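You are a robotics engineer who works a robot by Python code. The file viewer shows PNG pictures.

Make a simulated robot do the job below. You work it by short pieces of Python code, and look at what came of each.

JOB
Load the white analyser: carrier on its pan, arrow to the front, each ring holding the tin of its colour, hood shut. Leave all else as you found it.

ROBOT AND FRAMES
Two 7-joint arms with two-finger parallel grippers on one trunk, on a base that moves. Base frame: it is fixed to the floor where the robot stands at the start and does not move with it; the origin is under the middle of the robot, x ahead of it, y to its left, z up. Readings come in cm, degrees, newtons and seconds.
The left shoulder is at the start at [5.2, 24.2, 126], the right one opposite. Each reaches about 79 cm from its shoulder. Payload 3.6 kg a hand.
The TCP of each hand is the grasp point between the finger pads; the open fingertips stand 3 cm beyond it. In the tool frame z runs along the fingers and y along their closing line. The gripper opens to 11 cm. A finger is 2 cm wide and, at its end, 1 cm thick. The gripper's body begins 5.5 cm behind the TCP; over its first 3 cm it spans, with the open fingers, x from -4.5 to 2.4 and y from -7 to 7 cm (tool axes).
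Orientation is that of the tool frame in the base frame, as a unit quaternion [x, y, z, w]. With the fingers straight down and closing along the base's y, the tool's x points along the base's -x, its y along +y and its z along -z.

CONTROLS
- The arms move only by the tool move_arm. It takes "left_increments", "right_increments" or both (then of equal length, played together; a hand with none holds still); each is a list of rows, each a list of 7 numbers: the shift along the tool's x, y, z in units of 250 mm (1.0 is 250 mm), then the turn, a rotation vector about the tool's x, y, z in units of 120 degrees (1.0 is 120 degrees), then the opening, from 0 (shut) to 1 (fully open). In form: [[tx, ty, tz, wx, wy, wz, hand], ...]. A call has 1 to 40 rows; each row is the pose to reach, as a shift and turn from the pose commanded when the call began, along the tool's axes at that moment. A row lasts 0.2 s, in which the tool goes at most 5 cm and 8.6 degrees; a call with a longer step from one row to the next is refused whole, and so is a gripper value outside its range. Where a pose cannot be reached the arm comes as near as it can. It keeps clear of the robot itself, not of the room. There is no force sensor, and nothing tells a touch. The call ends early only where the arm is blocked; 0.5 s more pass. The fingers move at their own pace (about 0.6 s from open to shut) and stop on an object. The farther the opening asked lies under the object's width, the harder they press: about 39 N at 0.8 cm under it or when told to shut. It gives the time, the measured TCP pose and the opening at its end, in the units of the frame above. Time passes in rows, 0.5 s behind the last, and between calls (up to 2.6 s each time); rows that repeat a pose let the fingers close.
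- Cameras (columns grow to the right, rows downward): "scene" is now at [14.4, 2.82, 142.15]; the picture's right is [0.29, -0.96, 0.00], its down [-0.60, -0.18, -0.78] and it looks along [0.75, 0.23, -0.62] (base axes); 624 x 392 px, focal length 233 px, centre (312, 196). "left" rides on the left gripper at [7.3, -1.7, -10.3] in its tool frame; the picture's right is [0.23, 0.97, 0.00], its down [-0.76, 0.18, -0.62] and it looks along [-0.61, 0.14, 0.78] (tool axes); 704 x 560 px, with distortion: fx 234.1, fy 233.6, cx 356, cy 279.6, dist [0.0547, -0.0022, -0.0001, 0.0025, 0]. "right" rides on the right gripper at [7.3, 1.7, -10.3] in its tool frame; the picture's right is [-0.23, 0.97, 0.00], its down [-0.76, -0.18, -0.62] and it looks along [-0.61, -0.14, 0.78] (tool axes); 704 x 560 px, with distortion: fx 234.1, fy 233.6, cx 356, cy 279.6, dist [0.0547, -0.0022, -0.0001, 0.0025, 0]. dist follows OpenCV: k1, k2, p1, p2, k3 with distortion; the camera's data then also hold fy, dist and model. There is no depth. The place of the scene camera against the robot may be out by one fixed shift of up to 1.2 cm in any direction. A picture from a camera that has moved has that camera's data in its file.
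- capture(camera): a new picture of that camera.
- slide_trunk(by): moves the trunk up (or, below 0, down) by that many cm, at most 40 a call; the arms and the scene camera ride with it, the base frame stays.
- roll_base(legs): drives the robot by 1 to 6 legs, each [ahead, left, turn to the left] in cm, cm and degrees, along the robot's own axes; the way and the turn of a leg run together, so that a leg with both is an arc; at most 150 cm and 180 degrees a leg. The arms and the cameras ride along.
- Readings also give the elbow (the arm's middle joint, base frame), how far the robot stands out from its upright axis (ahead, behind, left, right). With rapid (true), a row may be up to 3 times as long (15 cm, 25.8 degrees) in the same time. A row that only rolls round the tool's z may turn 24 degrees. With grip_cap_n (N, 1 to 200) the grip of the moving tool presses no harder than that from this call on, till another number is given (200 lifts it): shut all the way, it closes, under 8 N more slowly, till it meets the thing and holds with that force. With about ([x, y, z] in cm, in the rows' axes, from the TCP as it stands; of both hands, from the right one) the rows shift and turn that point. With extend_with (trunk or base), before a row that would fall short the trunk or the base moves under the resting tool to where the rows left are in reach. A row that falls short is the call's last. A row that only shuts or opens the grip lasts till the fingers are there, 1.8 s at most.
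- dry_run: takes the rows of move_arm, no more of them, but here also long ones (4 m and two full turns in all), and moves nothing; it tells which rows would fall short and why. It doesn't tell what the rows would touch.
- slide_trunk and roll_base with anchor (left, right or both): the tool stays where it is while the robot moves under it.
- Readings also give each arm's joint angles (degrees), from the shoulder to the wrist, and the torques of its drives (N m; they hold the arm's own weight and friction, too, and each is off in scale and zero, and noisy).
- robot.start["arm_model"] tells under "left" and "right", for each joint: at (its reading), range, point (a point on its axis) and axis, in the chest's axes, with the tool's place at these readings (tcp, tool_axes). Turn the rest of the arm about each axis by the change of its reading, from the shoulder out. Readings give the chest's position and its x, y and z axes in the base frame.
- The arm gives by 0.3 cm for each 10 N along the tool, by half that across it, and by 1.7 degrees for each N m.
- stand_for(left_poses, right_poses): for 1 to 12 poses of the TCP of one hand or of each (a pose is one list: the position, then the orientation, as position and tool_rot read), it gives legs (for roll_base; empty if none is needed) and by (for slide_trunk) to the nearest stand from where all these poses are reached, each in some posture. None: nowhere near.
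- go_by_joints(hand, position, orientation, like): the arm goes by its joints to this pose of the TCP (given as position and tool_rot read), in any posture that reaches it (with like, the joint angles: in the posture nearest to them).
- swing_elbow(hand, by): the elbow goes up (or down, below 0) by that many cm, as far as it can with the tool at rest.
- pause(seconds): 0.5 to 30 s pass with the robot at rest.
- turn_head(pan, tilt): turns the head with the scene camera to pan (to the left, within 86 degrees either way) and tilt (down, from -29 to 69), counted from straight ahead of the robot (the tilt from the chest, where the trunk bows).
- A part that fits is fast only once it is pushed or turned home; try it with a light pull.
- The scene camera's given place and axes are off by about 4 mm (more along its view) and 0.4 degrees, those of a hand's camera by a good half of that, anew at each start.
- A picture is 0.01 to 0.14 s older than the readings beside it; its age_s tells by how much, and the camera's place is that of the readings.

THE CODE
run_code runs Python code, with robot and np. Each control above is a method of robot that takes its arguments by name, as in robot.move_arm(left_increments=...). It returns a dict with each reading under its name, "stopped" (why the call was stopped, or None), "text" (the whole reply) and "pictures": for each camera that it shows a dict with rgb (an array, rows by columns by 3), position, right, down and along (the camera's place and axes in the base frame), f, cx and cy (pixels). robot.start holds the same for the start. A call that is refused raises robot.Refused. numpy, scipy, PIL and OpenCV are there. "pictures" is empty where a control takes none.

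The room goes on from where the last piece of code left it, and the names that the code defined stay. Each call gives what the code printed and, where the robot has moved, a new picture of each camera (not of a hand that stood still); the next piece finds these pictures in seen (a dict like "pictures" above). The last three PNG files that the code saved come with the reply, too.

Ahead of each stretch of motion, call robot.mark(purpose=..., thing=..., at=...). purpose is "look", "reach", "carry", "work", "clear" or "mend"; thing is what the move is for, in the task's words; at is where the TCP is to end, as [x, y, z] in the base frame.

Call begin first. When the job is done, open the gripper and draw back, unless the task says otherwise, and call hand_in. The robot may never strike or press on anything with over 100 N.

Request:
begin()

```text
The code runs in /workdir/runs/start0.
time_s: 0.0
left_position: [45.31, 37.13, 123.96]
left_tool_rot: [-0.001, 1.0, 0.0, -0.001]
left_width: 11.0
left_joint angles: [116.5, 61.2, -88.0, 93.7, 157.6, -142.0, 90.3]
left_joint torques: [12.03, -4.03, 6.36, -1.6, 0.1, 0.03, -0.11]
left_elbow: [21.57, 50.13, 132.41]
right_position: [41.05, -1.39, 123.42]
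right_tool_rot: [0.0, 1.0, 0.0, -0.001]
right_width: 11.0
right_joint angles: [125.1, 14.0, -96.8, 93.0, -95.9, 108.8, -137.8]
right_joint torques: [14.9, 0.07, 6.21, -2.18, 0.02, -0.05, 0.14]
right_elbow: [32.17, -28.73, 141.1]
trunk travel left (down, up): [-37.5, 38.8]
robot x, y, heading: [0.12, 0.07, 0.0]
stands out: [50.2, 27.0, 56.6, 34.8]
chest position: [3.21, 0.04, 126.17]
chest axes: [[0.996, 0.0, -0.0891], [0.0, 1.0, -0.0002], [0.0891, 0.0002, 0.996]]
head pan, tilt: [16.9, 38.6]
at 0 s; pictures: scene, right, left
```

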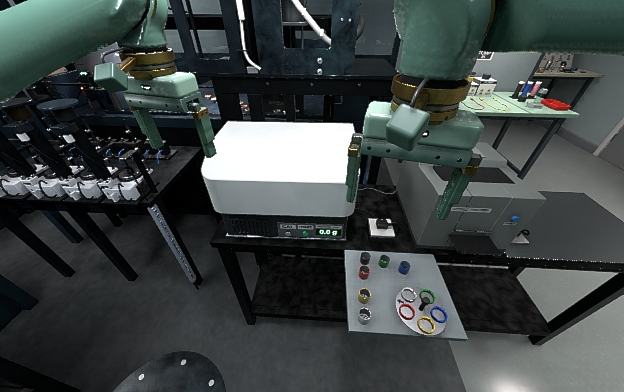

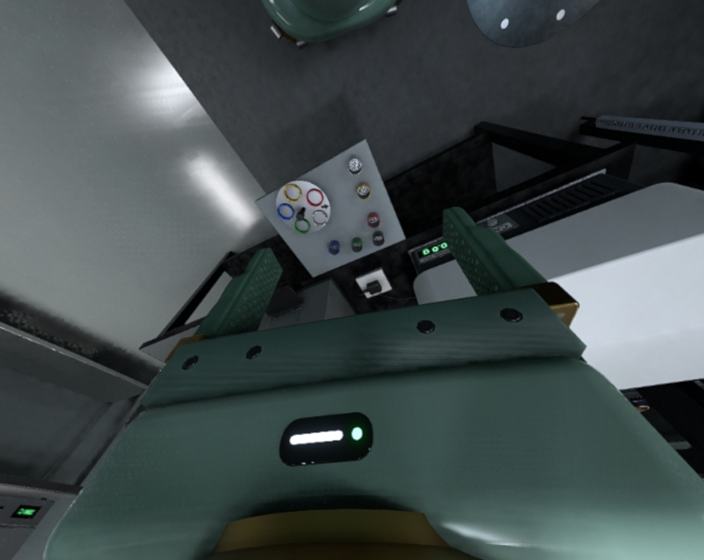

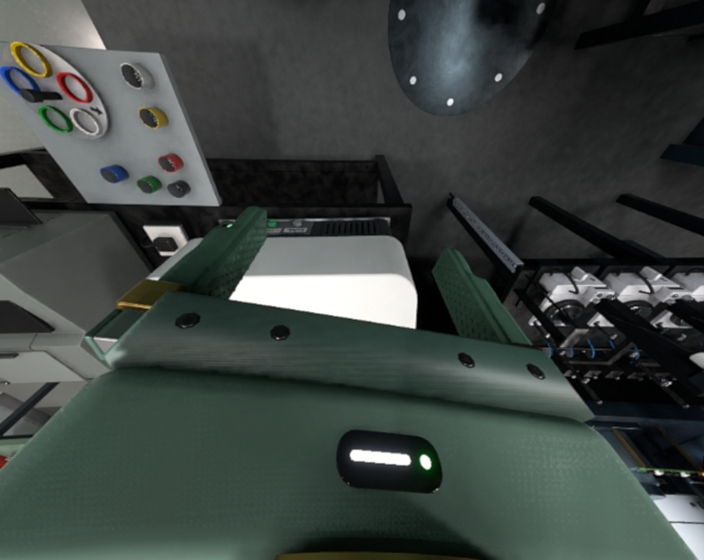

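```python
import cv2, json
from PIL import Image
S=robot.start
print(S.keys())
for k,v in S['pictures'].items():
    print(k,{a:(b if a!='rgb' else b.shape) for a,b in v.items()})
print(S['arm_model'])
def crop(p,x0,y0,x1,y1,s,name):
    im=Image.fromarray(p['rgb'][y0:y1,x0:x1]).resize(((x1-x0)*s,(y1-y0)*s),Image.BICUBIC); im.save(name)
P=S['pictures']
crop(P['scene'],190,110,420,260,5,'a.png')
crop(P['scene'],330,235,480,350,7,'b.png')
crop(P['left'],0,20,420,280,3,'c.png')
```

```text
dict_keys(['stopped', 'text', 'time_s', 'left_position', 'left_tool_rot', 'left_width', 'left_joint angles', 'left_joint torques', 'left_elbow', 'right_position', 'right_tool_rot', 'right_width', 'right_joint angles', 'right_joint torques', 'right_elbow', 'trunk travel left (down, up)', 'robot x, y, heading', 'stands out', 'chest position', 'chest axes', 'head pan, tilt', 'pictures', 'arm_model'])
scene {'position': array([ 14.4 ,   2.82, 142.15]), 'right': array([ 0.2907, -0.9568,  0.    ]), 'down': array([-0.5972, -0.1814, -0.7813]), 'along': array([ 0.7476,  0.2271, -0.6241]), 'f': 233.2, 'cx': 312.0, 'cy': 196.0, 'age_s': 0.024, 'rgb': (392, 624, 3)}
right {'position': array([ 33.79,   0.27, 133.68]), 'right': array([ 2.277e-01,  9.737e-01, -3.000e-04]), 'down': array([ 0.7622, -0.178 ,  0.6224]), 'along': array([ 0.606 , -0.1419, -0.7827]), 'f': 234.1, 'cx': 356.0, 'cy': 279.6, 'fy': 233.6, 'dist': array([ 0.0547, -0.0022, -0.0001,  0.0025,  0.    ]), 'model': 'radial', 'age_s': 0.036, 'rgb': (560, 704, 3)}
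left {'position': array([ 38.09,  35.47, 134.26]), 'right': array([-0.2281,  0.9736,  0.0021]), 'down': array([0.7624, 0.1773, 0.6224]), 'along': array([ 0.6056,  0.1435, -0.7827]), 'f': 234.1, 'cx': 356.0, 'cy': 279.6, 'fy': 233.6, 'dist': array([ 0.0547, -0.0022, -0.0001,  0.0025,  0.    ]), 'model': 'radial', 'age_s': 0.029, 'rgb': (560, 704, 3)}
{'left': {'at': [116.49, 61.19, -87.96, 93.67, 157.61, -141.98, 90.29], 'range': [[-66.0, 170.0], [-23.0, 147.0], [-147.0, 147.0], [2.0, 144.0], [-164.0, 164.0], [-164.0, 164.0], [-172.0, 172.0]], 'point': [[1.95, 17.35, -0.09], [1.95, 24.15, -0.09], [5.98, 32.35, 1.92], [17.64, 50.08, 7.86], [25.84, 47.6, 12.33], [40.3, 37.08, 20.32], [40.79, 37.09, 14.84]], 'axis': [[0.0, -1.0, -0.0002], [-0.4465, -0.0002, 0.8948], [-0.4312, -0.8762, -0.2153], [0.4742, -0.017, -0.8803], [-0.7385, 0.5367, -0.4082], [-0.9071, 0.0038, 0.4208], [-0.0893, 0.0, 0.996]], 'slides': [False, False, False, False, False, False, False], 'tcp': [42.0, 37.09, 1.39], 'tool_axes': [[-0.996, -0.0006, -0.0893], [-0.0006, 1.0, 0.0], [0.0893, 0.0, -0.996]]}, 'right': {'at': [125.08, 14.02, -96.81, 93.04, -95.89, 108.83, -137.85], 'range': [[-66.0, 170.0], [-23.0, 147.0], [-147.0, 147.0], [2.0, 144.0], [-164.0, 164.0], [-164.0, 164.0], [-172.0, 172.0]], 'point': [[1.95, -17.39, -0.1], [1.95, -24.19, -0.1], [9.38, -26.46, 5.12], [27.48, -28.95, 17.43], [31.89, -20.52, 19.17], [36.25, -1.43, 19.4], [36.73, -1.43, 13.92]], 'axis': [[0.0, -1.0, -0.0002], [0.5751, 0.0001, -0.8181], [0.7937, -0.2424, 0.5579], [-0.5475, 0.1149, 0.8289], [0.2226, 0.9748, 0.0119], [-0.5348, 0.6419, -0.5495], [0.0885, 0.0003, -0.9961]], 'slides': [False, False, False, False, False, False, False], 'tcp': [37.93, -1.42, 0.47], 'tool_axes': [[-0.9961, -0.0003, -0.0886], [-0.0004, 1.0, 0.0003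], [0.0885, 0.0003, -0.9961]]}}
at 0 s; pictures: a.png, b.png, c.png
```

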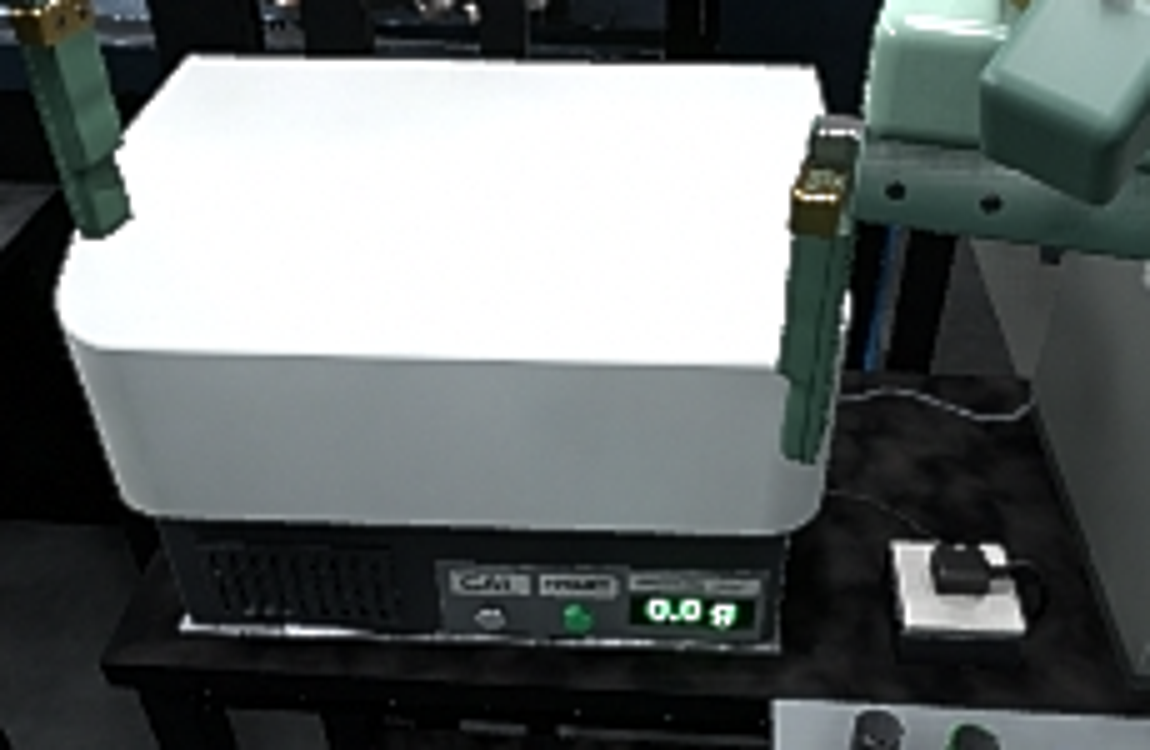

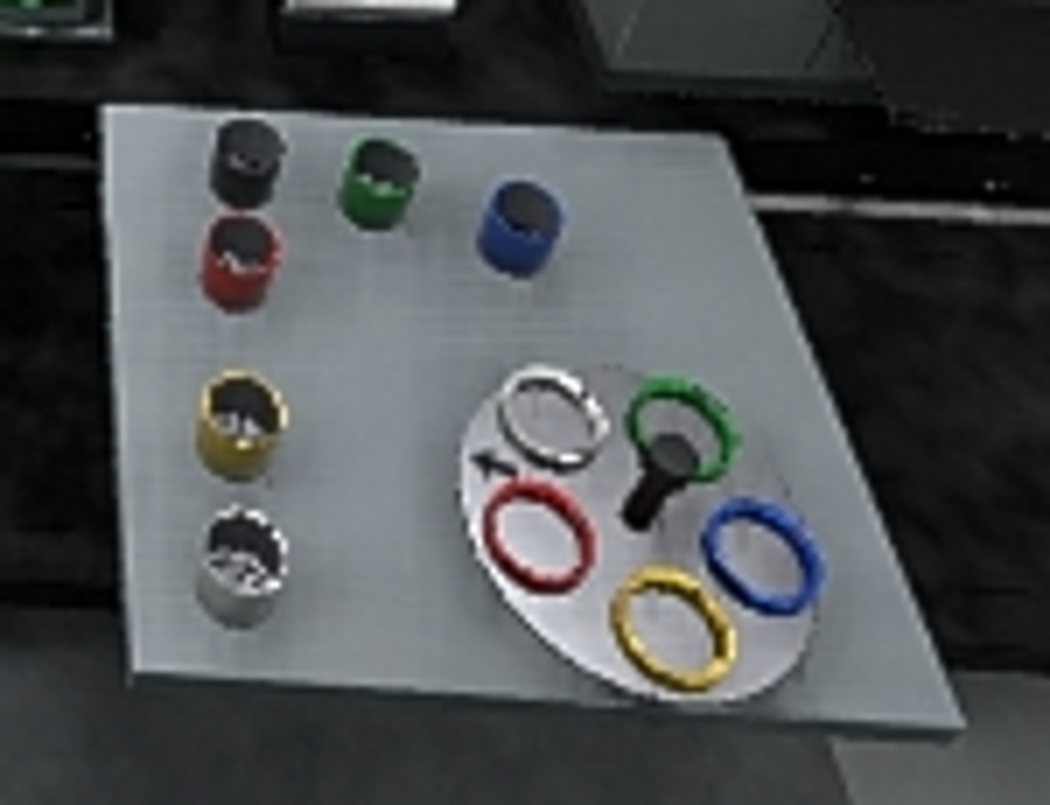

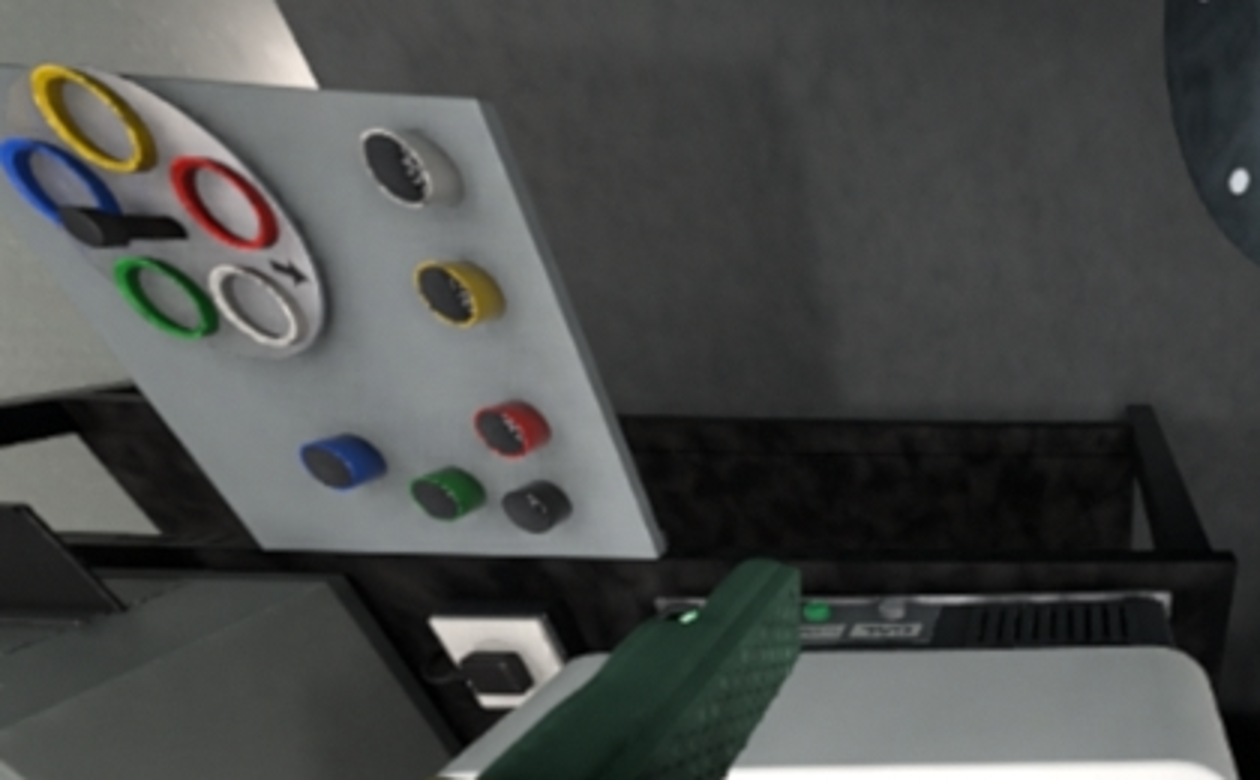

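```python
from scipy.spatial.transform import Rotation as R
def ray(p,u,v):
    if 'dist' in p and p.get('dist') is not None:
        K=np.array([[p['f'],0,p['cx']],[0,p.get('fy',p['f']),p['cy']],[0,0,1]])
        x,y=cv2.undistortPoints(np.array([[[u,v]]],float),K,np.array(p['dist']))[0,0]
    else:
        x=(u-p['cx'])/p['f']; y=(v-p['cy'])/p['f']
    d=np.array(p['along'])+x*np.array(p['right'])+y*np.array(p['down'])
    return np.array(p['position'],float),d/np.linalg.norm(d)
def onz(p,u,v,z):
    o,d=ray(p,u,v); return o+d*(z-o[2])/d[2]
def tri(*obs):
    A=np.zeros((3,3));b=np.zeros(3);rs=[]
    for p,u,v in obs:
        o,d=ray(p,u,v);M=np.eye(3)-np.outer(d,d);A+=M;b+=M@o;rs.append((o,M))
    X=np.linalg.solve(A,b)
    return X.round(2),[round(float(np.linalg.norm(M@(X-o))),2) for o,M in rs]
def proj(p,X):
    X=np.atleast_2d(np.array(X,float))-p['position']
    c=np.stack([X@p['right'],X@p['down'],X@p['along']],1)
    if p.get('dist') is not None:
        K=np.array([[p['f'],0,p['cx']],[0,p.get('fy',p['f']),p['cy']],[0,0,1]])
        return cv2.projectPoints(c,np.zeros(3),np.zeros(3),K,np.array(p['dist']))[0][:,0]
    return np.stack([p['cx']+p['f']*c[:,0]/c[:,2],p['cy']+p['f']*c[:,1]/c[:,2]],1)
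def zoom(p,x0,y0,x1,y1,s,name,step=10,pts=None,gamma=1.0):
    from PIL import ImageDraw
    a=p['rgb'][y0:y1,x0:x1]
    if gamma!=1: a=(255*(a/255.)**gamma).astype(np.uint8)
    im=Image.fromarray(a).resize(((x1-x0)*s,(y1-y0)*s),Image.BICUBIC)
    d=ImageDraw.Draw(im)
    for x in range((x0//step+1)*step,x1,step):
        X=(x-x0+.5)*s; d.line([X,0,X,8],fill=(255,255,0)); d.text((X+2,8),str(x),fill=(255,255,0))
    for y in range((y0//step+1)*step,y1,step):
        Y=(y-y0+.5)*s; d.line([0,Y,8,Y],fill=(255,255,0)); d.text((10,Y-5),str(y),fill=(255,255,0))
    if pts is not None:
        for u,v in pts:
            X=(u-x0+.5)*s;Y=(v-y0+.5)*s; d.ellipse([X-1.5,Y-1.5,X+1.5,Y+1.5],fill=(255,0,255))
    im.save(name)
sc,L,Rr=P['scene'],P['left'],P['right']
zoom(Rr,245,130,465,310,5,'a.png')
zoom(sc,190,110,420,260,5,'b.png',gamma=0.6)
zoom(L,200,170,460,340,5,'c.png',gamma=0.7)
def b(u,v): return (sc,330+u/7-.5,235+v/7-.5)
def c(u,v): return (L,u/3-.5,20+v/3-.5)
for n,s1,s2 in [('tray FL',(131,672),(478,98)),('tray BL',(103,104),(652,556)),('tray BR',(724,135),(265,548)),
  ('white',(243,550),(394,167)),('yellow',(243,407),(445,294)),('red',(241,243),(503,432)),('black',(248,146),(529,510)),('green',(384,167),(440,495)),('blue',(526,210),(330,463)),('knob',(673,455),(84,226))]:
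    print(n,tri(b(*s1),c(*s2)))
```

```text
tray FL (array([42.16,  1.22, 75.52]), [0.04, 0.04])
tray BL (array([67.53,  7.19, 76.62]), [0.02, 0.02])
tray BR (array([ 75.1 , -22.57,  75.67]), [0.24, 0.24])
white (array([46.16, -2.01, 79.14]), [0.04, 0.04])
yellow (array([51.86, -1.29, 79.21]), [0.07, 0.07])
red (array([59.57, -0.23, 79.09]), [0.13, 0.13])
black (array([64.91,  0.11, 79.09]), [0.15, 0.15])
green (array([65.62, -6.04, 78.8 ]), [0.29, 0.29])
blue (array([ 64.96, -12.31,  79.03]), [0.24, 0.24])
knob (array([ 53.1 , -17.  ,  81.77]), [0.11, 0.11])
at 0 s; pictures: a.png, b.png, c.png
```

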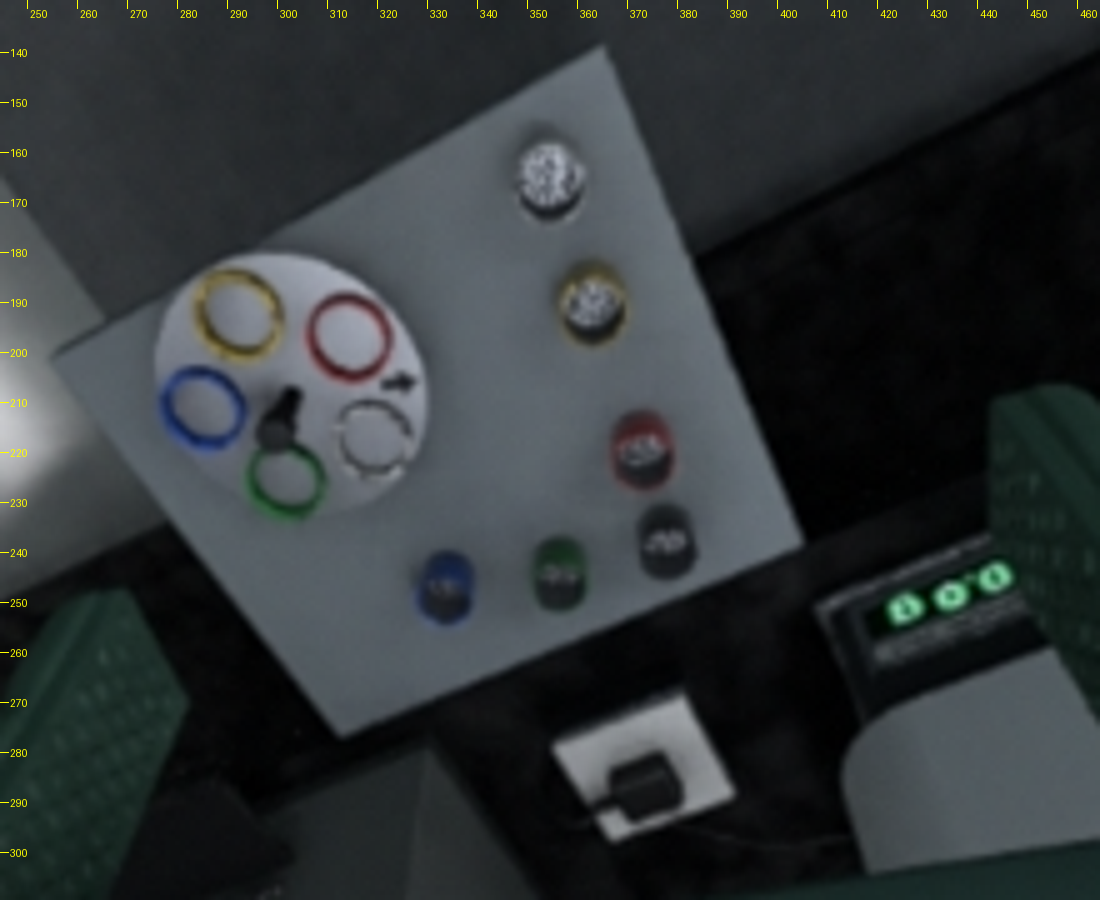

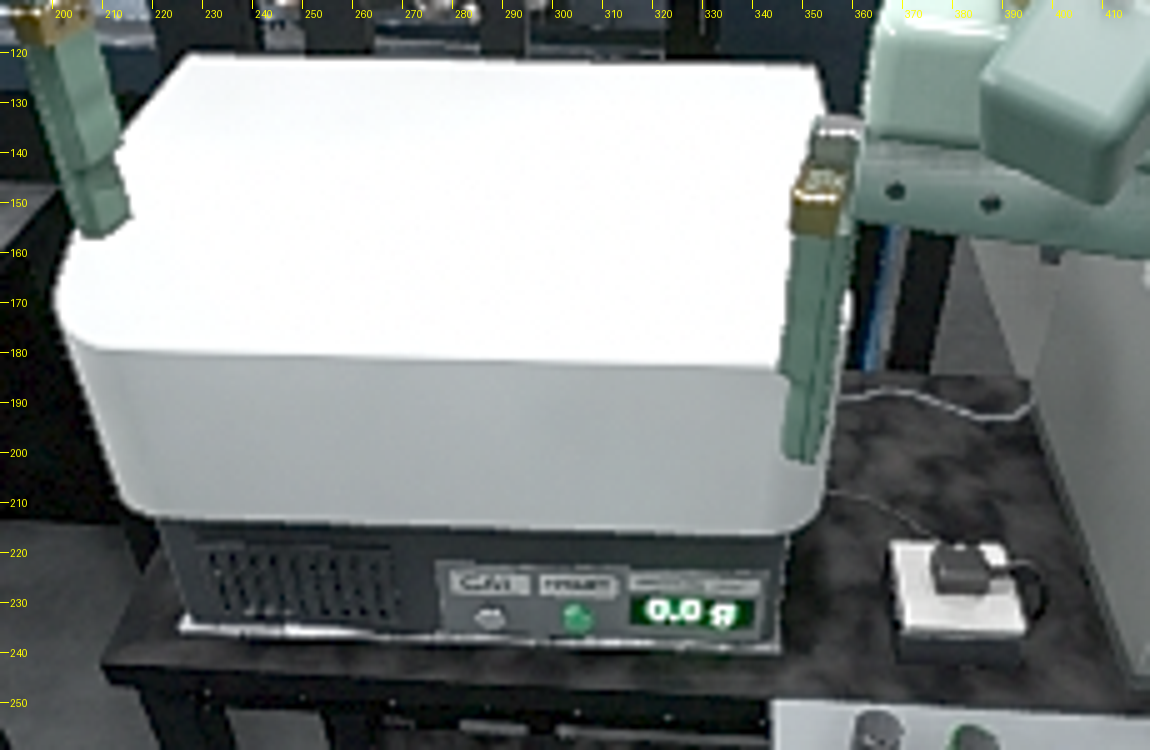

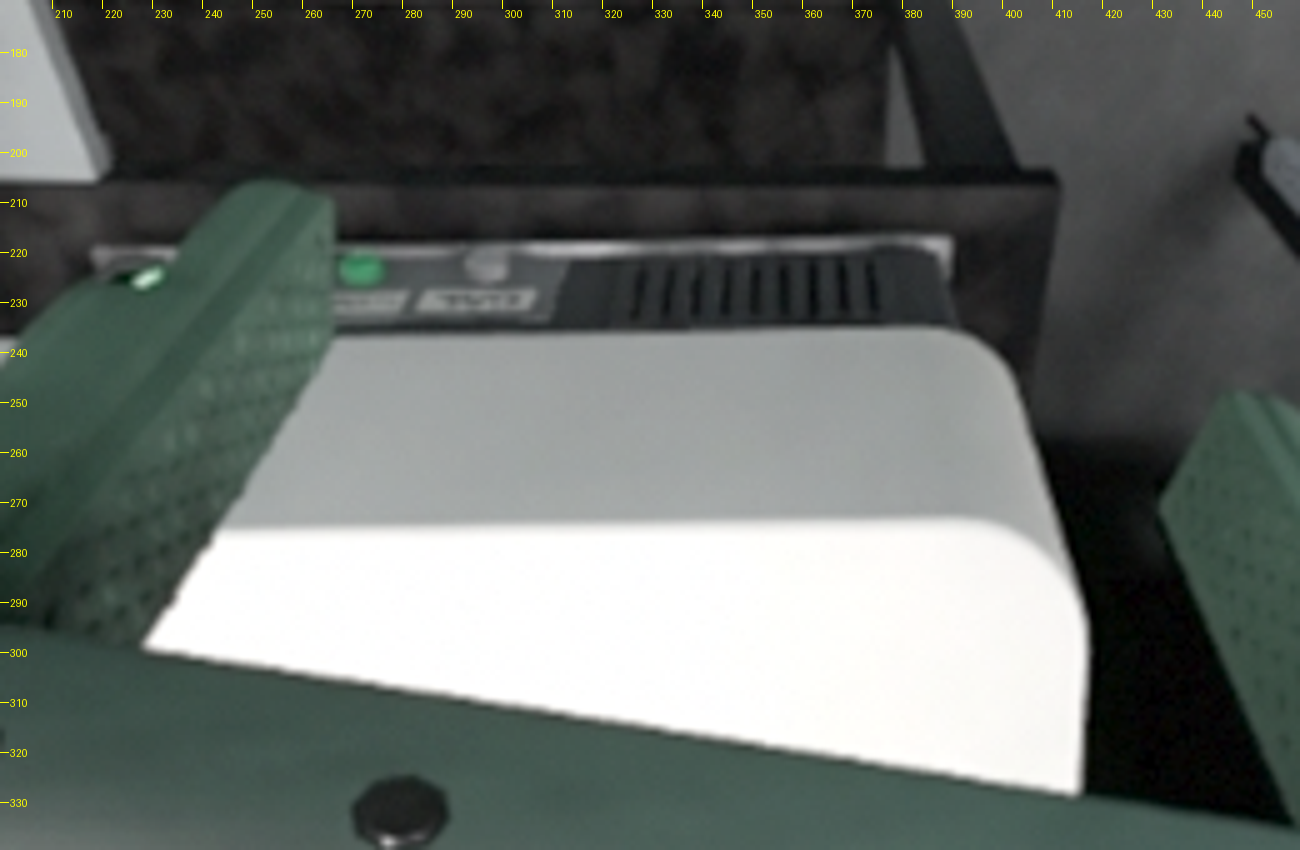

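```python
def sb(u,v): return (sc,190+u/5-.5,110+v/5-.5)
def lc(u,v): return (L,200+u/5-.5,170+v/5-.5)
def ra(u,v): return (Rr,245+u/5-.5,130+v/5-.5)
for n,o in [('cal',(sb(489,617),lc(487,265))),('green',(sb(577,619),lc(361,269))),('baseFL',(sb(180,629),lc(952,237))),('baseFR',(sb(779,650),lc(92,250),ra(815,605))),('tableFL',(sb(104,663),lc(1059,185))),
 ('trayFL',(b(131,672),c(478,98),ra(604,46))),('trayBL',(b(103,104),c(652,556),ra(805,543))),('trayBR',(b(724,135),c(265,548),ra(341,737))),('trayFR',(b(965,725),ra(50,356))),
 ('white',(b(243,550),c(394,167),ra(550,184))),('yellow',(b(243,407),c(445,294),ra(592,312))),('red',(b(241,243),c(503,432),ra(643,459))),('black',(b(248,146),c(529,510),ra(666,551))),('green',(b(384,167),c(440,495),ra(559,583))),('blue',(b(526,210),c(330,463),ra(445,598))),('knob',(b(673,455),c(84,226),ra(275,437)))]:
    print(n,tri(*o))
def plane(p,a,b_):
    o,d1=ray(p,*a);o,d2=ray(p,*b_);n=np.cross(d1,d2);n/=np.linalg.norm(n);return n,n@o
def line(o1,o2):
    n1,c1=plane(o1[0][0],o1[0][1:],o1[1][1:]);n2,c2=plane(o2[0][0],o2[0][1:],o2[1][1:])
    d=np.cross(n1,n2);s=np.linalg.norm(d);d/=s
    X=np.linalg.solve(np.array([n1,n2,[0,1,0]]),[c1,c2,30]);return X.round(2),d.round(3),s
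print('top front',line((sb(110,349),sb(770,366)),(lc(225,530),lc(950,517))))
print('bottom front',line((sb(170,518),sb(770,534)),(lc(340,337),lc(920,325))))
ims=[robot.capture(camera='scene')['pictures']['scene'] for i in range(6)]
m=dict(ims[0]); m['rgb']=np.mean([i['rgb'] for i in ims],0).astype(np.uint8)
zoom(m,270,215,350,245,14,'a.png')
ims=[robot.capture(camera='left')['pictures']['left'] for i in range(6)]
m2=dict(ims[0]); m2['rgb']=np.mean([i['rgb'] for i in ims],0).astype(np.uint8)
Image.fromarray(m2['rgb'][210:245,255:320][::-1,::-1]).resize((65*16,35*16),Image.BICUBIC).save('b.png')
zoom(m,0,0,624,392,2,'c.png',step=50,gamma=0.55)
```

```text
cal (array([65.22, 27.28, 81.13]), [0.03, 0.03])
green (array([66.92, 21.36, 81.  ]), [0.01, 0.01])
baseFL (array([59.88, 49.37, 78.36]), [0.03, 0.03])
baseFR (array([71.24,  7.05, 77.01]), [0.66, 0.07, 0.72])
tableFL (array([56.85, 54.21, 76.4 ]), [0.01, 0.01])
trayFL (array([42.25,  0.78, 74.9 ]), [0.45, 0.12, 0.49])
trayBL (array([67.78,  6.82, 75.9 ]), [0.48, 0.09, 0.55])
trayBR (array([ 75.22, -23.02,  75.27]), [0.48, 0.21, 0.51])
trayFR (array([ 48.04, -27.63,  78.14]), [0.13, 0.13])
white (array([46.21, -2.47, 78.61]), [0.47, 0.1, 0.54])
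yellow (array([51.94, -1.78, 78.6 ]), [0.52, 0.12, 0.61])
red (array([59.74, -0.76, 78.39]), [0.59, 0.14, 0.67])
black (array([65.21, -0.47, 78.27]), [0.65, 0.15, 0.71])
green (array([65.82, -6.56, 78.18]), [0.61, 0.27, 0.62])
blue (array([ 65.09, -12.82,  78.53]), [0.54, 0.23, 0.58])
knob (array([ 53.13, -17.4 ,  81.48]), [0.36, 0.16, 0.44])
top front (array([ 62.72,  30.  , 104.4 ]), array([ 0.25 , -0.968, -0.002]), np.float64(0.30609576570478325))
bottom front (array([62.85, 30.  , 91.3 ]), array([ 0.249, -0.969,  0.005]), np.float64(0.3231520470678707))
at 0 s; pictures: a.png, b.png, c.png
```

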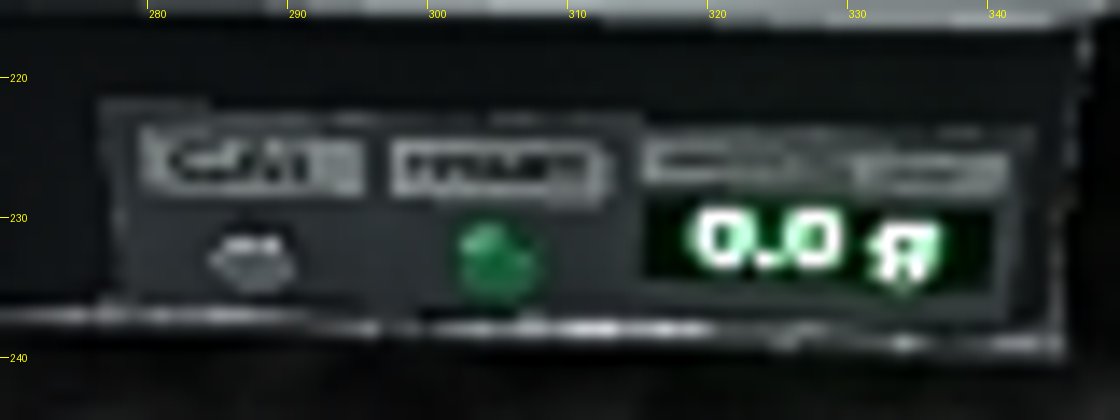

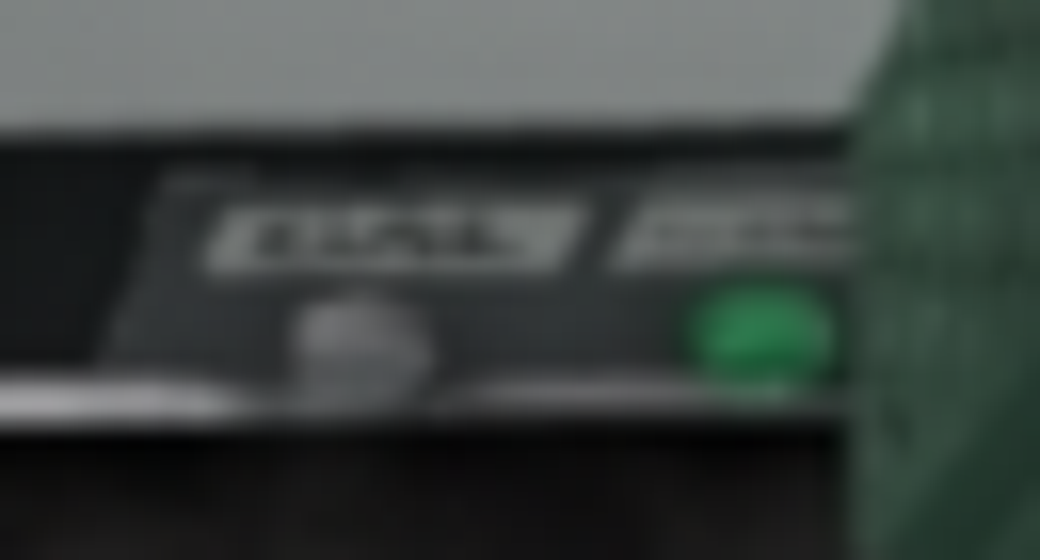

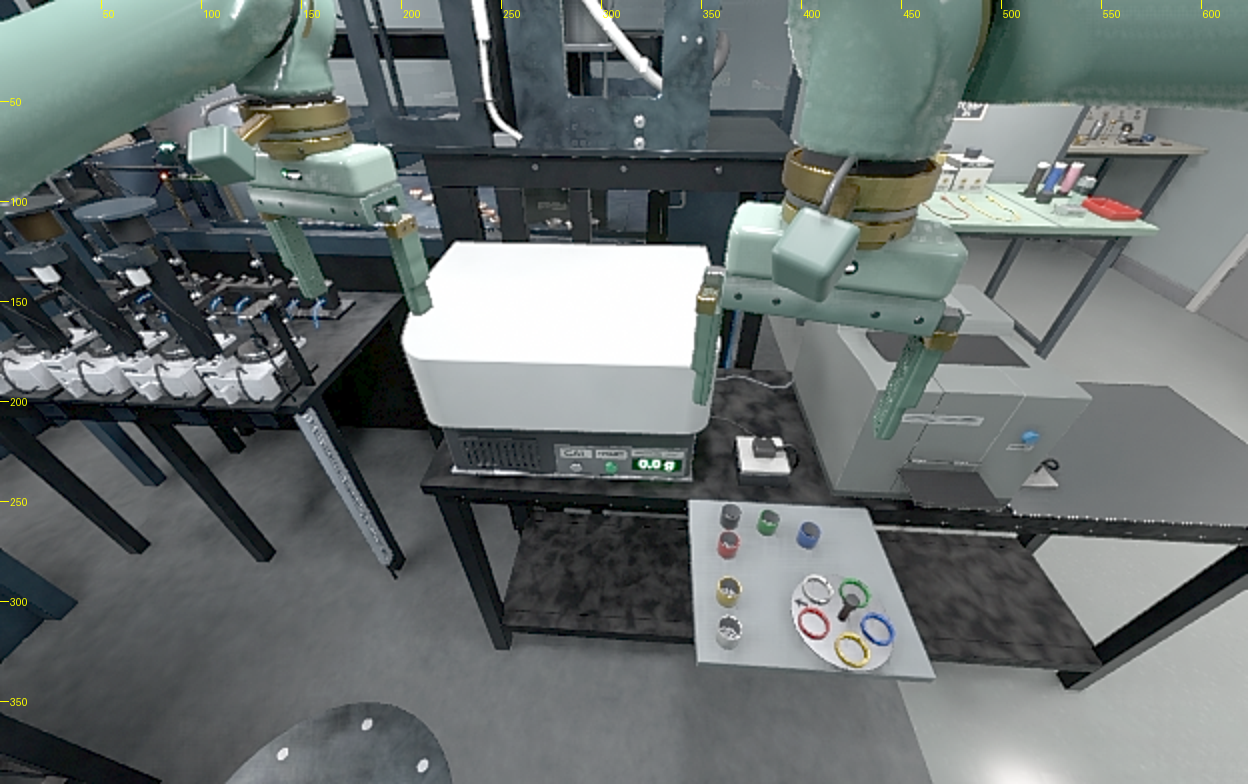

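```python
zoom(m,90,330,250,392,7,'a.png',gamma=0.6)
zoom(m2,360,0,704,200,3,'b.png',step=20,gamma=0.6)
ims=[robot.capture(camera='right')['pictures']['right'] for i in range(4)]
m3=dict(ims[0]); m3['rgb']=np.mean([i['rgb'] for i in ims],0).astype(np.uint8)
zoom(m3,220,0,704,220,3,'c.png',step=20,gamma=0.55)
th=np.radians(14.4); U=np.array([np.cos(th),np.sin(th),0]);V=np.array([-np.sin(th),np.cos(th),0]);Z=np.array([0,0,1.])
B=np.stack([U,V,Z],1)
def T(X): return (np.array(X)@B).round(2)
def W(x): return B@np.array(x,float)
for uv in [(227,121),(352.5,123),(200.5,170),(213,138)]: print(T(onz(sc,*uv,104.4)))
print(T(onz(L,417,297,104.4)),T(onz(L,416,328,104.4)))
for a_,b_ in [((183.5,362),(450,102)),((141,377),(498,77)),((211,383),(413,80))]:
    X,e=tri((sc,*a_),(L,*b_));print(X,T(X),e)
```

```text
[112.38  40.35 104.4 ]
[112.46 -13.87 104.4 ]
[ 72.94  35.34 104.4 ]
[ 95.21  39.99 104.4 ]
[ 73.53  34.86 104.4 ] [ 81.72  35.79 104.4 ]
[33.73 77.07  1.9 ] [51.84 66.26  1.9 ] [0.06, 0.06]
[22.56 92.18  2.4 ] [44.78 83.67  2.4 ] [0.14, 0.14]
[30.49 58.47  1.73] [44.07 49.05  1.73] [0.07, 0.07]
at 0 s; pictures: a.png, b.png, c.png
```

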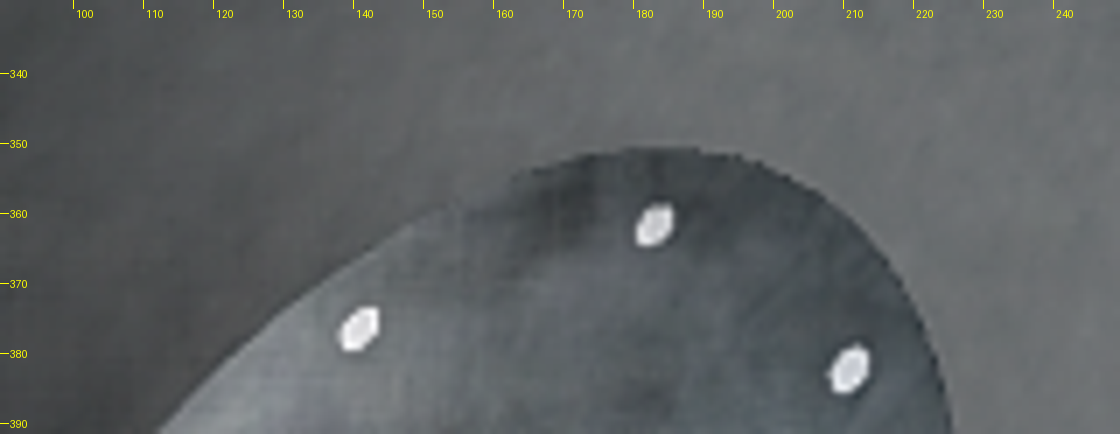

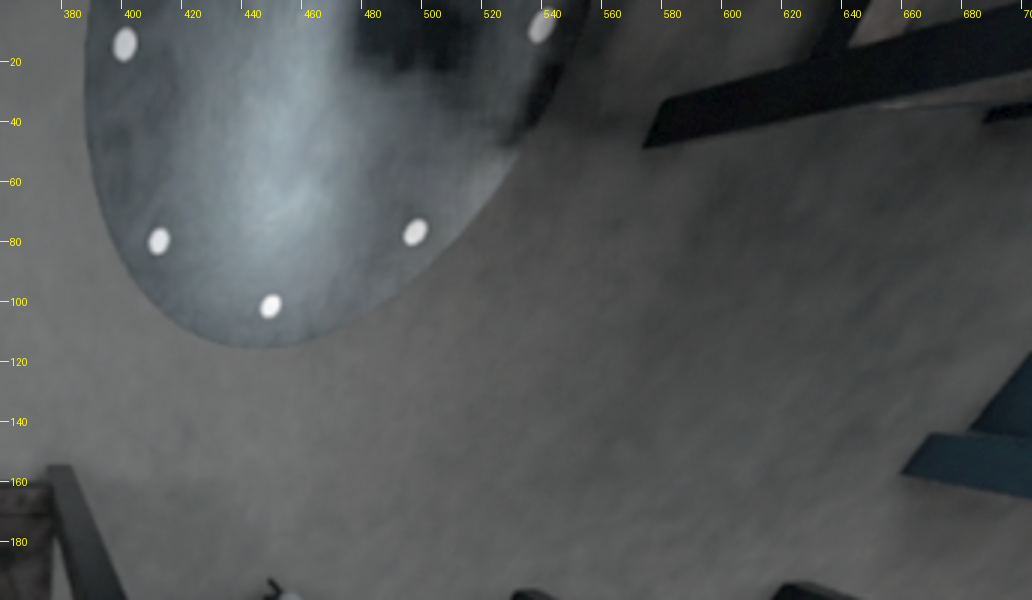

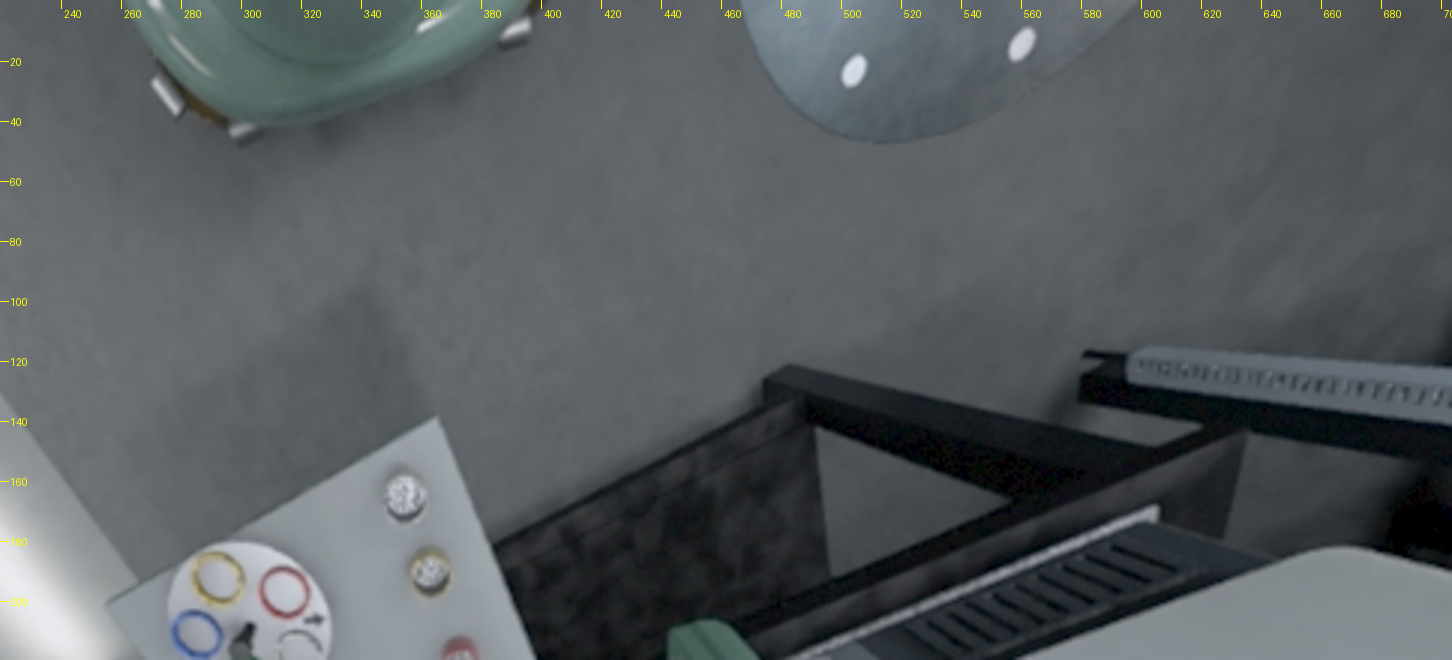

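```python
from scipy.optimize import least_squares
AM=S['arm_model']
def fk_chest(h,q):
    m=AM[h];Rm=np.eye(3);t=np.zeros(3);pts=[]
    for i in range(7):
        p=np.array(m['point'][i]);a=np.array(m['axis'][i]);a=a/np.linalg.norm(a)
        pts.append(Rm@p+t)
        Ri=R.from_rotvec(a*np.radians(q[i]-m['at'][i])).as_matrix()
        t=Rm@(p-Ri@p)+t;Rm=Rm@Ri
    return Rm@np.array(m['tcp'])+t,Rm@np.array(m['tool_axes']).T,np.array(pts)
def fk(h,q,st):
    C=np.array(st['chest axes']).T;c=np.array(st['chest position'])
    p,Rm,pts=fk_chest(h,q);return C@p+c,C@Rm,pts@C.T+c
for h in('left','right'):
    p,Rm,pts=fk(h,S[h+'_joint angles'],S);print(p,R.from_matrix(Rm).as_quat(),pts.round(1))
def ori(z,x):
    "tool frame from finger direction z and approx x direction, both in table frame"
    z=W(z);z/=np.linalg.norm(z);x=W(x);x=x-z*(x@z);x/=np.linalg.norm(x)
    return R.from_matrix(np.stack([x,np.cross(z,x),z],1))
def pose(p,r): return list(map(float,W(p)))+list(map(float,r.as_quat()))
def down(tilt=0,yaw=0):
    "fingers down, leaning forward by tilt; yaw about vertical in table frame"
    return R.from_rotvec([0,0,np.radians(yaw)])*ori([np.sin(np.radians(tilt)),0,-np.cos(np.radians(tilt))],[-np.cos(np.radians(tilt)),0,-np.sin(np.radians(tilt))])
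for tl in(0,20,35):
    rp=[pose([89,11,94],down(tl,30)),pose([84,17,94],down(tl,30)),pose([47,-30,81],down(0,0)),pose([44,-13,78],down(0,0)),pose([63,-16,78],down(0,0))]
    lp=[pose([68,20,90],down(90)),pose([78,20,122],down(90))]
    r=robot.stand_for(left_poses=lp,right_poses=rp);print(tl,r['text'])
    r=robot.stand_for(right_poses=rp);print(tl,r['text'])
for n,X in dict(white=[46.2,-2.2,79],yellow=[51.9,-1.5,79],red=[59.6,-.5,79],black=[65,-.2,79],green=[65.7,-6.3,79],blue=[65,-12.6,79],knob=[53.1,-17.2,81.6]).items(): print(n,T(X))
```

```text
[ 45.15687395  37.14090322 123.78809033] [-2.35549136e-04  9.99999905e-01  3.59887513e-04 -6.69312114e-05] [[  5.1  17.4 125.9]
 [  5.1  24.2 125.9]
 [  9.3  32.4 127.5]
 [ 21.5  50.1 132.4]
 [ 30.   47.6 136.1]
 [ 45.2  37.1 142.8]
 [ 45.2  37.1 137.3]]
[ 41.05022835  -1.36061685 123.28203306] [2.43994731e-04 9.99999890e-01 3.42229776e-04 2.10450686e-04] [[  5.1 -17.4 125.9]
 [  5.1 -24.2 125.9]
 [ 13.  -26.4 130.4]
 [ 32.1 -28.9 141.1]
 [ 36.7 -20.5 142.4]
 [ 41.   -1.4 142.3]
 [ 41.   -1.4 136.8]]
0 legs: [[30.0, 22.5, 0.0], [0.0, 0.0, 30.0]]
by: 0.0
0 legs: [[30.0, 37.5, 0.0]]
by: -10.0
20 legs: [[30.0, 22.5, 0.0], [0.0, 0.0, 15.0]]
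by: 0.0
20 legs: [[37.5, 22.5, 0.0]]
by: 0.0
35 legs: [[30.0, 22.5, 0.0], [0.0, 0.0, 15.0]]
by: 0.0
35 legs: [[30.0, 30.0, 0.0]]
by: 0.0
white [ 44.2  -13.62  79.  ]
yellow [ 49.9  -14.36  79.  ]
red [ 57.6  -15.31  79.  ]
black [ 62.91 -16.36  79.  ]
green [ 62.07 -22.44  79.  ]
blue [ 59.82 -28.37  79.  ]
knob [ 47.15 -29.87  81.6 ]
at 0 s; pictures: scene
```

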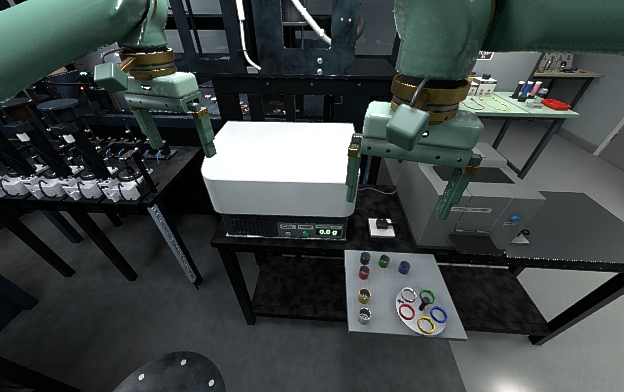

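```python
robot.mark(purpose='look',thing='room between tray and floor plate',at=S['right_position'])
r=robot.turn_head(pan=10,tilt=66);print(r['text'])
p=robot.capture(camera='scene')['pictures']['scene'];sc2=p
zoom(p,0,0,624,392,2,'a.png',step=25,gamma=0.6)
```

```text
time_s: 1.3
left_position: [45.27, 37.12, 123.93]
left_tool_rot: [-0.001, 1.0, 0.0, -0.001]
left_width: 11.0
left_joint angles: [116.5, 61.2, -88.0, 93.8, 157.6, -141.9, 90.3]
left_joint torques: [12.6, -4.26, 6.31, -1.54, 0.02, 0.07, -0.12]
left_elbow: [21.57, 50.13, 132.41]
right_position: [41.02, -1.4, 123.4]
right_tool_rot: [0.0, 1.0, 0.0, -0.001]
right_width: 11.0
right_joint angles: [125.1, 14.1, -96.8, 93.1, -95.9, 108.8, -137.8]
right_joint torques: [14.89, 0.08, 6.16, -2.02, -0.02, -0.01, 0.11]
right_elbow: [32.17, -28.73, 141.1]
trunk travel left (down, up): [-37.5, 38.8]
robot x, y, heading: [0.12, 0.07, 0.0]
stands out: [50.2, 27.0, 56.7, 34.9]
chest position: [3.21, 0.04, 126.17]
chest axes: [[0.996, 0.0, -0.0891], [0.0, 1.0, -0.0002], [0.0891, 0.0002, 0.996]]
head pan, tilt: [10.0, 66.1]
at 1 s; pictures: scene, a.png
```

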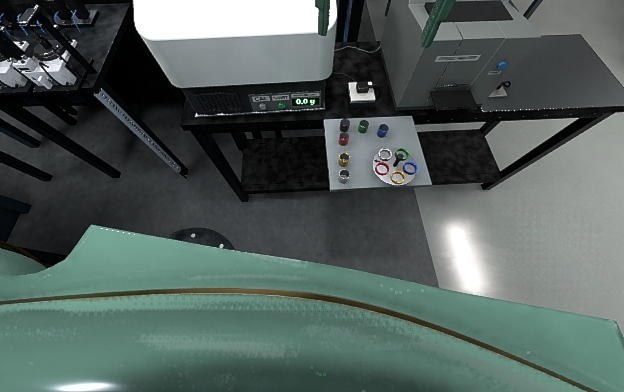

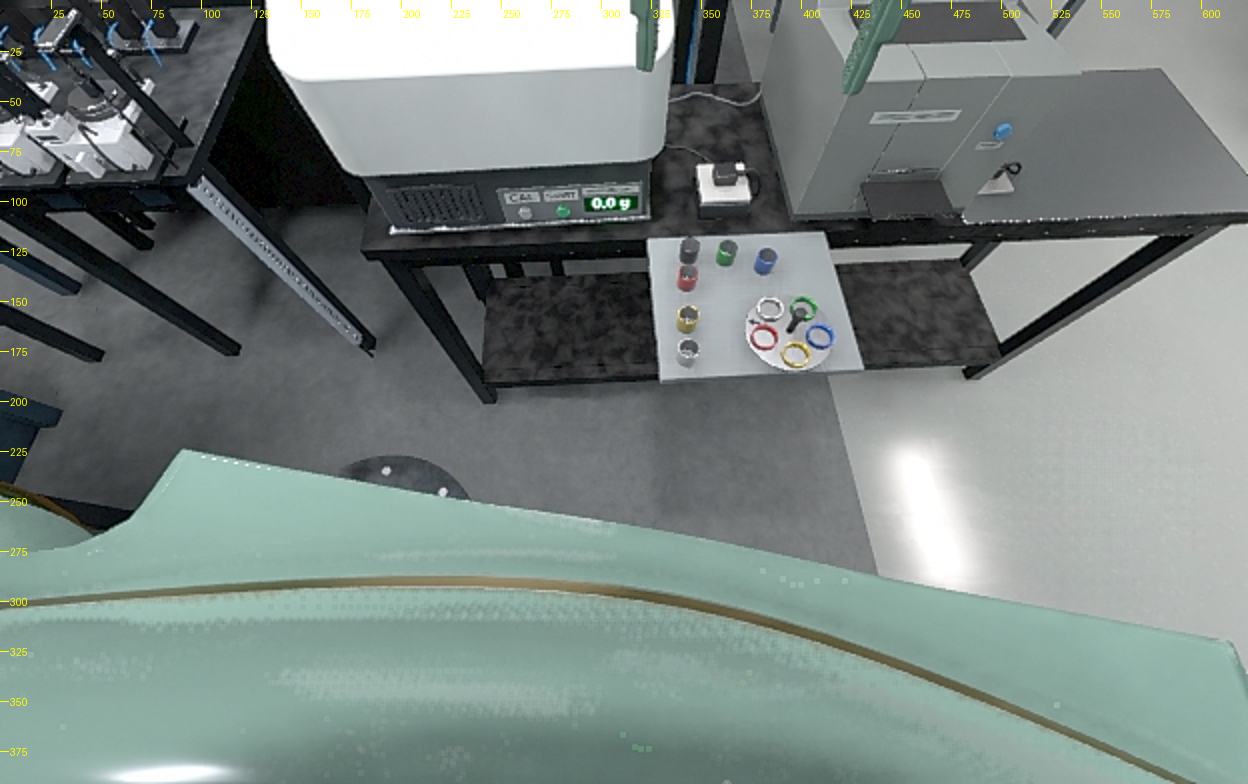

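```python
for uv in [(301,47),(277,36),(393,14),(398,5)]: print('wheel',onz(Rr,*uv,3).round(1))
for uv in [(265,5),(280,28),(310,42),(350,33),(385,16)]: print('body',onz(Rr,*uv,15).round(1))
for uv in [(468,3),(480,28),(497,43),(515,47),(545,42)]: print('plate',T(onz(Rr,*uv,2)))
for uv in [(388,10),(388,40),(393,70),(410,103),(450,115),(500,95),(535,48)]: print('plate',T(onz(L,*uv,2)))
ims=[robot.capture(camera='scene')['pictures']['scene'] for i in range(6)]
m4=dict(ims[0]); m4['rgb']=np.mean([i['rgb'] for i in ims],0).astype(np.uint8)
zoom(m4,245,85,330,115,14,'a.png')
print(T(onz(sc2,245,201,0)),T(onz(sc2,241,190,15)))
```

```text
wheel [ 17.7 -18.1   3. ]
wheel [ 13.2 -25.9   3. ]
wheel [17.8 17.5  3. ]
wheel [16.3 19.4  3. ]
body [  8.2 -24.3  15. ]
body [ 13.6 -21.7  15. ]
body [ 18.8 -12.9  15. ]
body [19.9  1.2 15. ]
body [19.1 13.3 15. ]
plate [32.06 36.89  2.  ]
plate [40.27 39.83  2.  ]
plate [47.42 44.93  2.  ]
plate [51.93 50.76  2.  ]
plate [56.06 60.48  2.  ]
plate [25.34 37.    2.  ]
plate [32.56 37.59  2.  ]
plate [40.83 40.3   2.  ]
plate [51.49 48.75  2.  ]
plate [56.42 67.34  2.  ]
plate [50.6 86.8  2. ]
plate [37.41 94.5   2.  ]
[72.4 36.7  0. ] [72.98 35.13 15.  ]
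at 1 s; pictures: a.png
```

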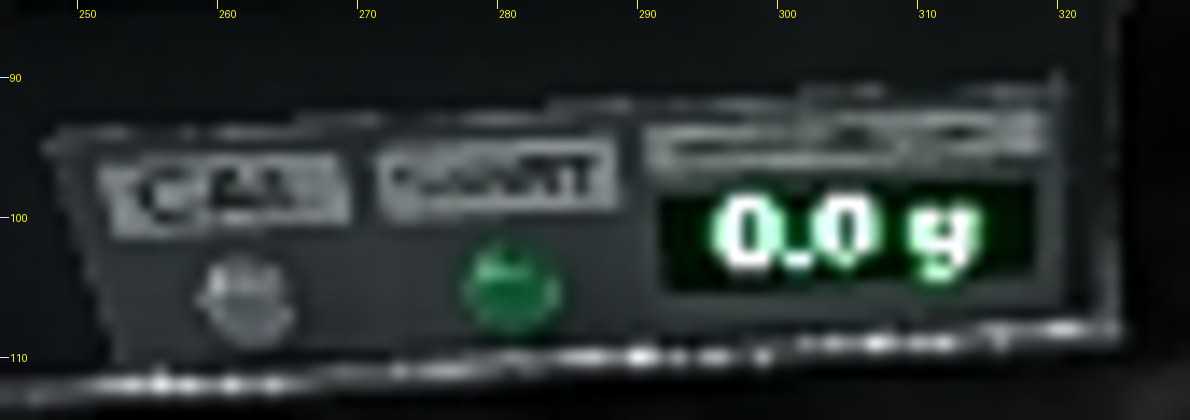

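```python
from scipy.spatial.transform import Slerp
st=r
def cur(h,s=None):
    s=s or st
    return np.array(s[h+'_position'],float),R.from_quat(s[h+'_tool_rot'])
def row(p0,r0,p,r_,g):
    return list(map(float,r0.inv().apply(p-p0)/25))+list(map(float,np.degrees((r0.inv()*r_).as_rotvec())/120))+[float(g)]
def as_if(stand,x,rot):
    "pose in the present robot frame equal to table pose x seen from stand (u,v,heading rel. table)"
    Rb=R.from_rotvec([0,0,th+np.radians(stand[2])]);o=W([stand[0],stand[1],0])
    return Rb.inv().apply(W(x)-o)+np.array([.12,.07,0]),Rb.inv()*rot
def short(t): return t[:420].replace('\n',' | ')
p0,r0=cur('right')
for stand in[(28,6,15),(25,6,20)]:
  print('STAND',stand)
  for n,x,rot in[('white',[44.2,-13.6,80],down(0,0)),('white',[44.2,-13.6,80],down(0,60)),('knob',[47,-30,83],down(0,-40)),('blue',[60,-28,80],down(0,0)),('pan',[84,11,96],down(0,45)),('far',[89,14,95],down(0,45)),('far',[89,14,95],down(20,30))]:
    p,q=as_if(stand,x,rot)
    d=robot.dry_run(right_increments=[row(p0,r0,p,q,1)]);print(n,p.round(0),short(d['text']))
```

```text
STAND (28, 6, 15)
white [ 11. -23.  80.] right hand would fall short: row 1 (row 1: the arm would meet the robot's body; short by 30.7 cm and 9.0 degrees; another posture of the arm reaches the last pose; with extend_with the robot looks for a place from which the rows are in reach)
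white [ 11. -23.  80.] right hand would fall short: row 1 (row 1: joint 4 at its end (1 is at the shoulder); short by 28.1 cm and 22.0 degrees; another posture of the arm reaches the last pose; with extend_with the robot looks for a place from which the rows are in reach)
knob [  9. -40.  83.] right hand would fall short: row 1 (row 1: joint 4 at its end (1 is at the shoulder); short by 38.4 cm and 33.0 degrees; another posture of the arm reaches the last pose; with extend_with the robot looks for a place from which the rows are in reach)
blue [ 22. -41.  80.] every row is in reach
pan [ 56. -10.  96.] right hand would fall short: row 1 (row 1: joint 7 at its end (1 is at the shoulder); short by 4.1 cm and 4.0 degrees; another posture of the arm reaches the last pose; with extend_with the robot looks for a place from which the rows are in reach)
far [61. -8. 95.] right hand would fall short: row 1 (row 1: joint 7 at its end (1 is at the shoulder); short by 10.0 cm and 10.0 degrees; another posture of the arm reaches the last pose; with extend_with the robot looks for a place from which the rows are in reach)
far [61. -8. 95.] every row is in reach
STAND (25, 6, 20)
white [ 11. -25.  80.] right hand would fall short: row 1 (row 1: joint 4 at its end (1 is at the shoulder); short by 28.4 cm and 10.0 degrees; another posture of the arm reaches the last pose; with extend_with the robot looks for a place from which the rows are in reach)
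white [ 11. -25.  80.] right hand would fall short: row 1 (row 1: joint 4 at its end (1 is at the shoulder); short by 28.4 cm and 20.0 degrees; another posture of the arm reaches the last pose; with extend_with the robot looks for a place from which the rows are in reach)
knob [  8. -41.  83.] right hand would fall short: row 1 (row 1: joint 4 at its end (1 is at the shoulder); short by 39.9 cm and 36.0 degrees; another posture of the arm reaches the last pose; with extend_with the robot looks for a place from which the rows are in reach)
blue [ 21. -44.  80.] every row is in reach
pan [ 57. -15.  96.] right hand would fall short: row 1 (row 1: joint 7 at its end (1 is at the shoulder); short by 5.8 cm and 5.0 degrees; another posture of the arm reaches the last pose; with extend_with the robot looks for a place from which the rows are in reach)
far [ 63. -14.  95.] right hand would fall short: row 1 (row 1: joint 7 at its end (1 is at the shoulder); short by 11.9 cm and 8.0 degrees; another posture of the arm reaches the last pose; with extend_with the robot looks for a place from which the rows are in reach)
far [ 63. -14.  95.] every row is in reach
at 1 s; pictures: scene
```

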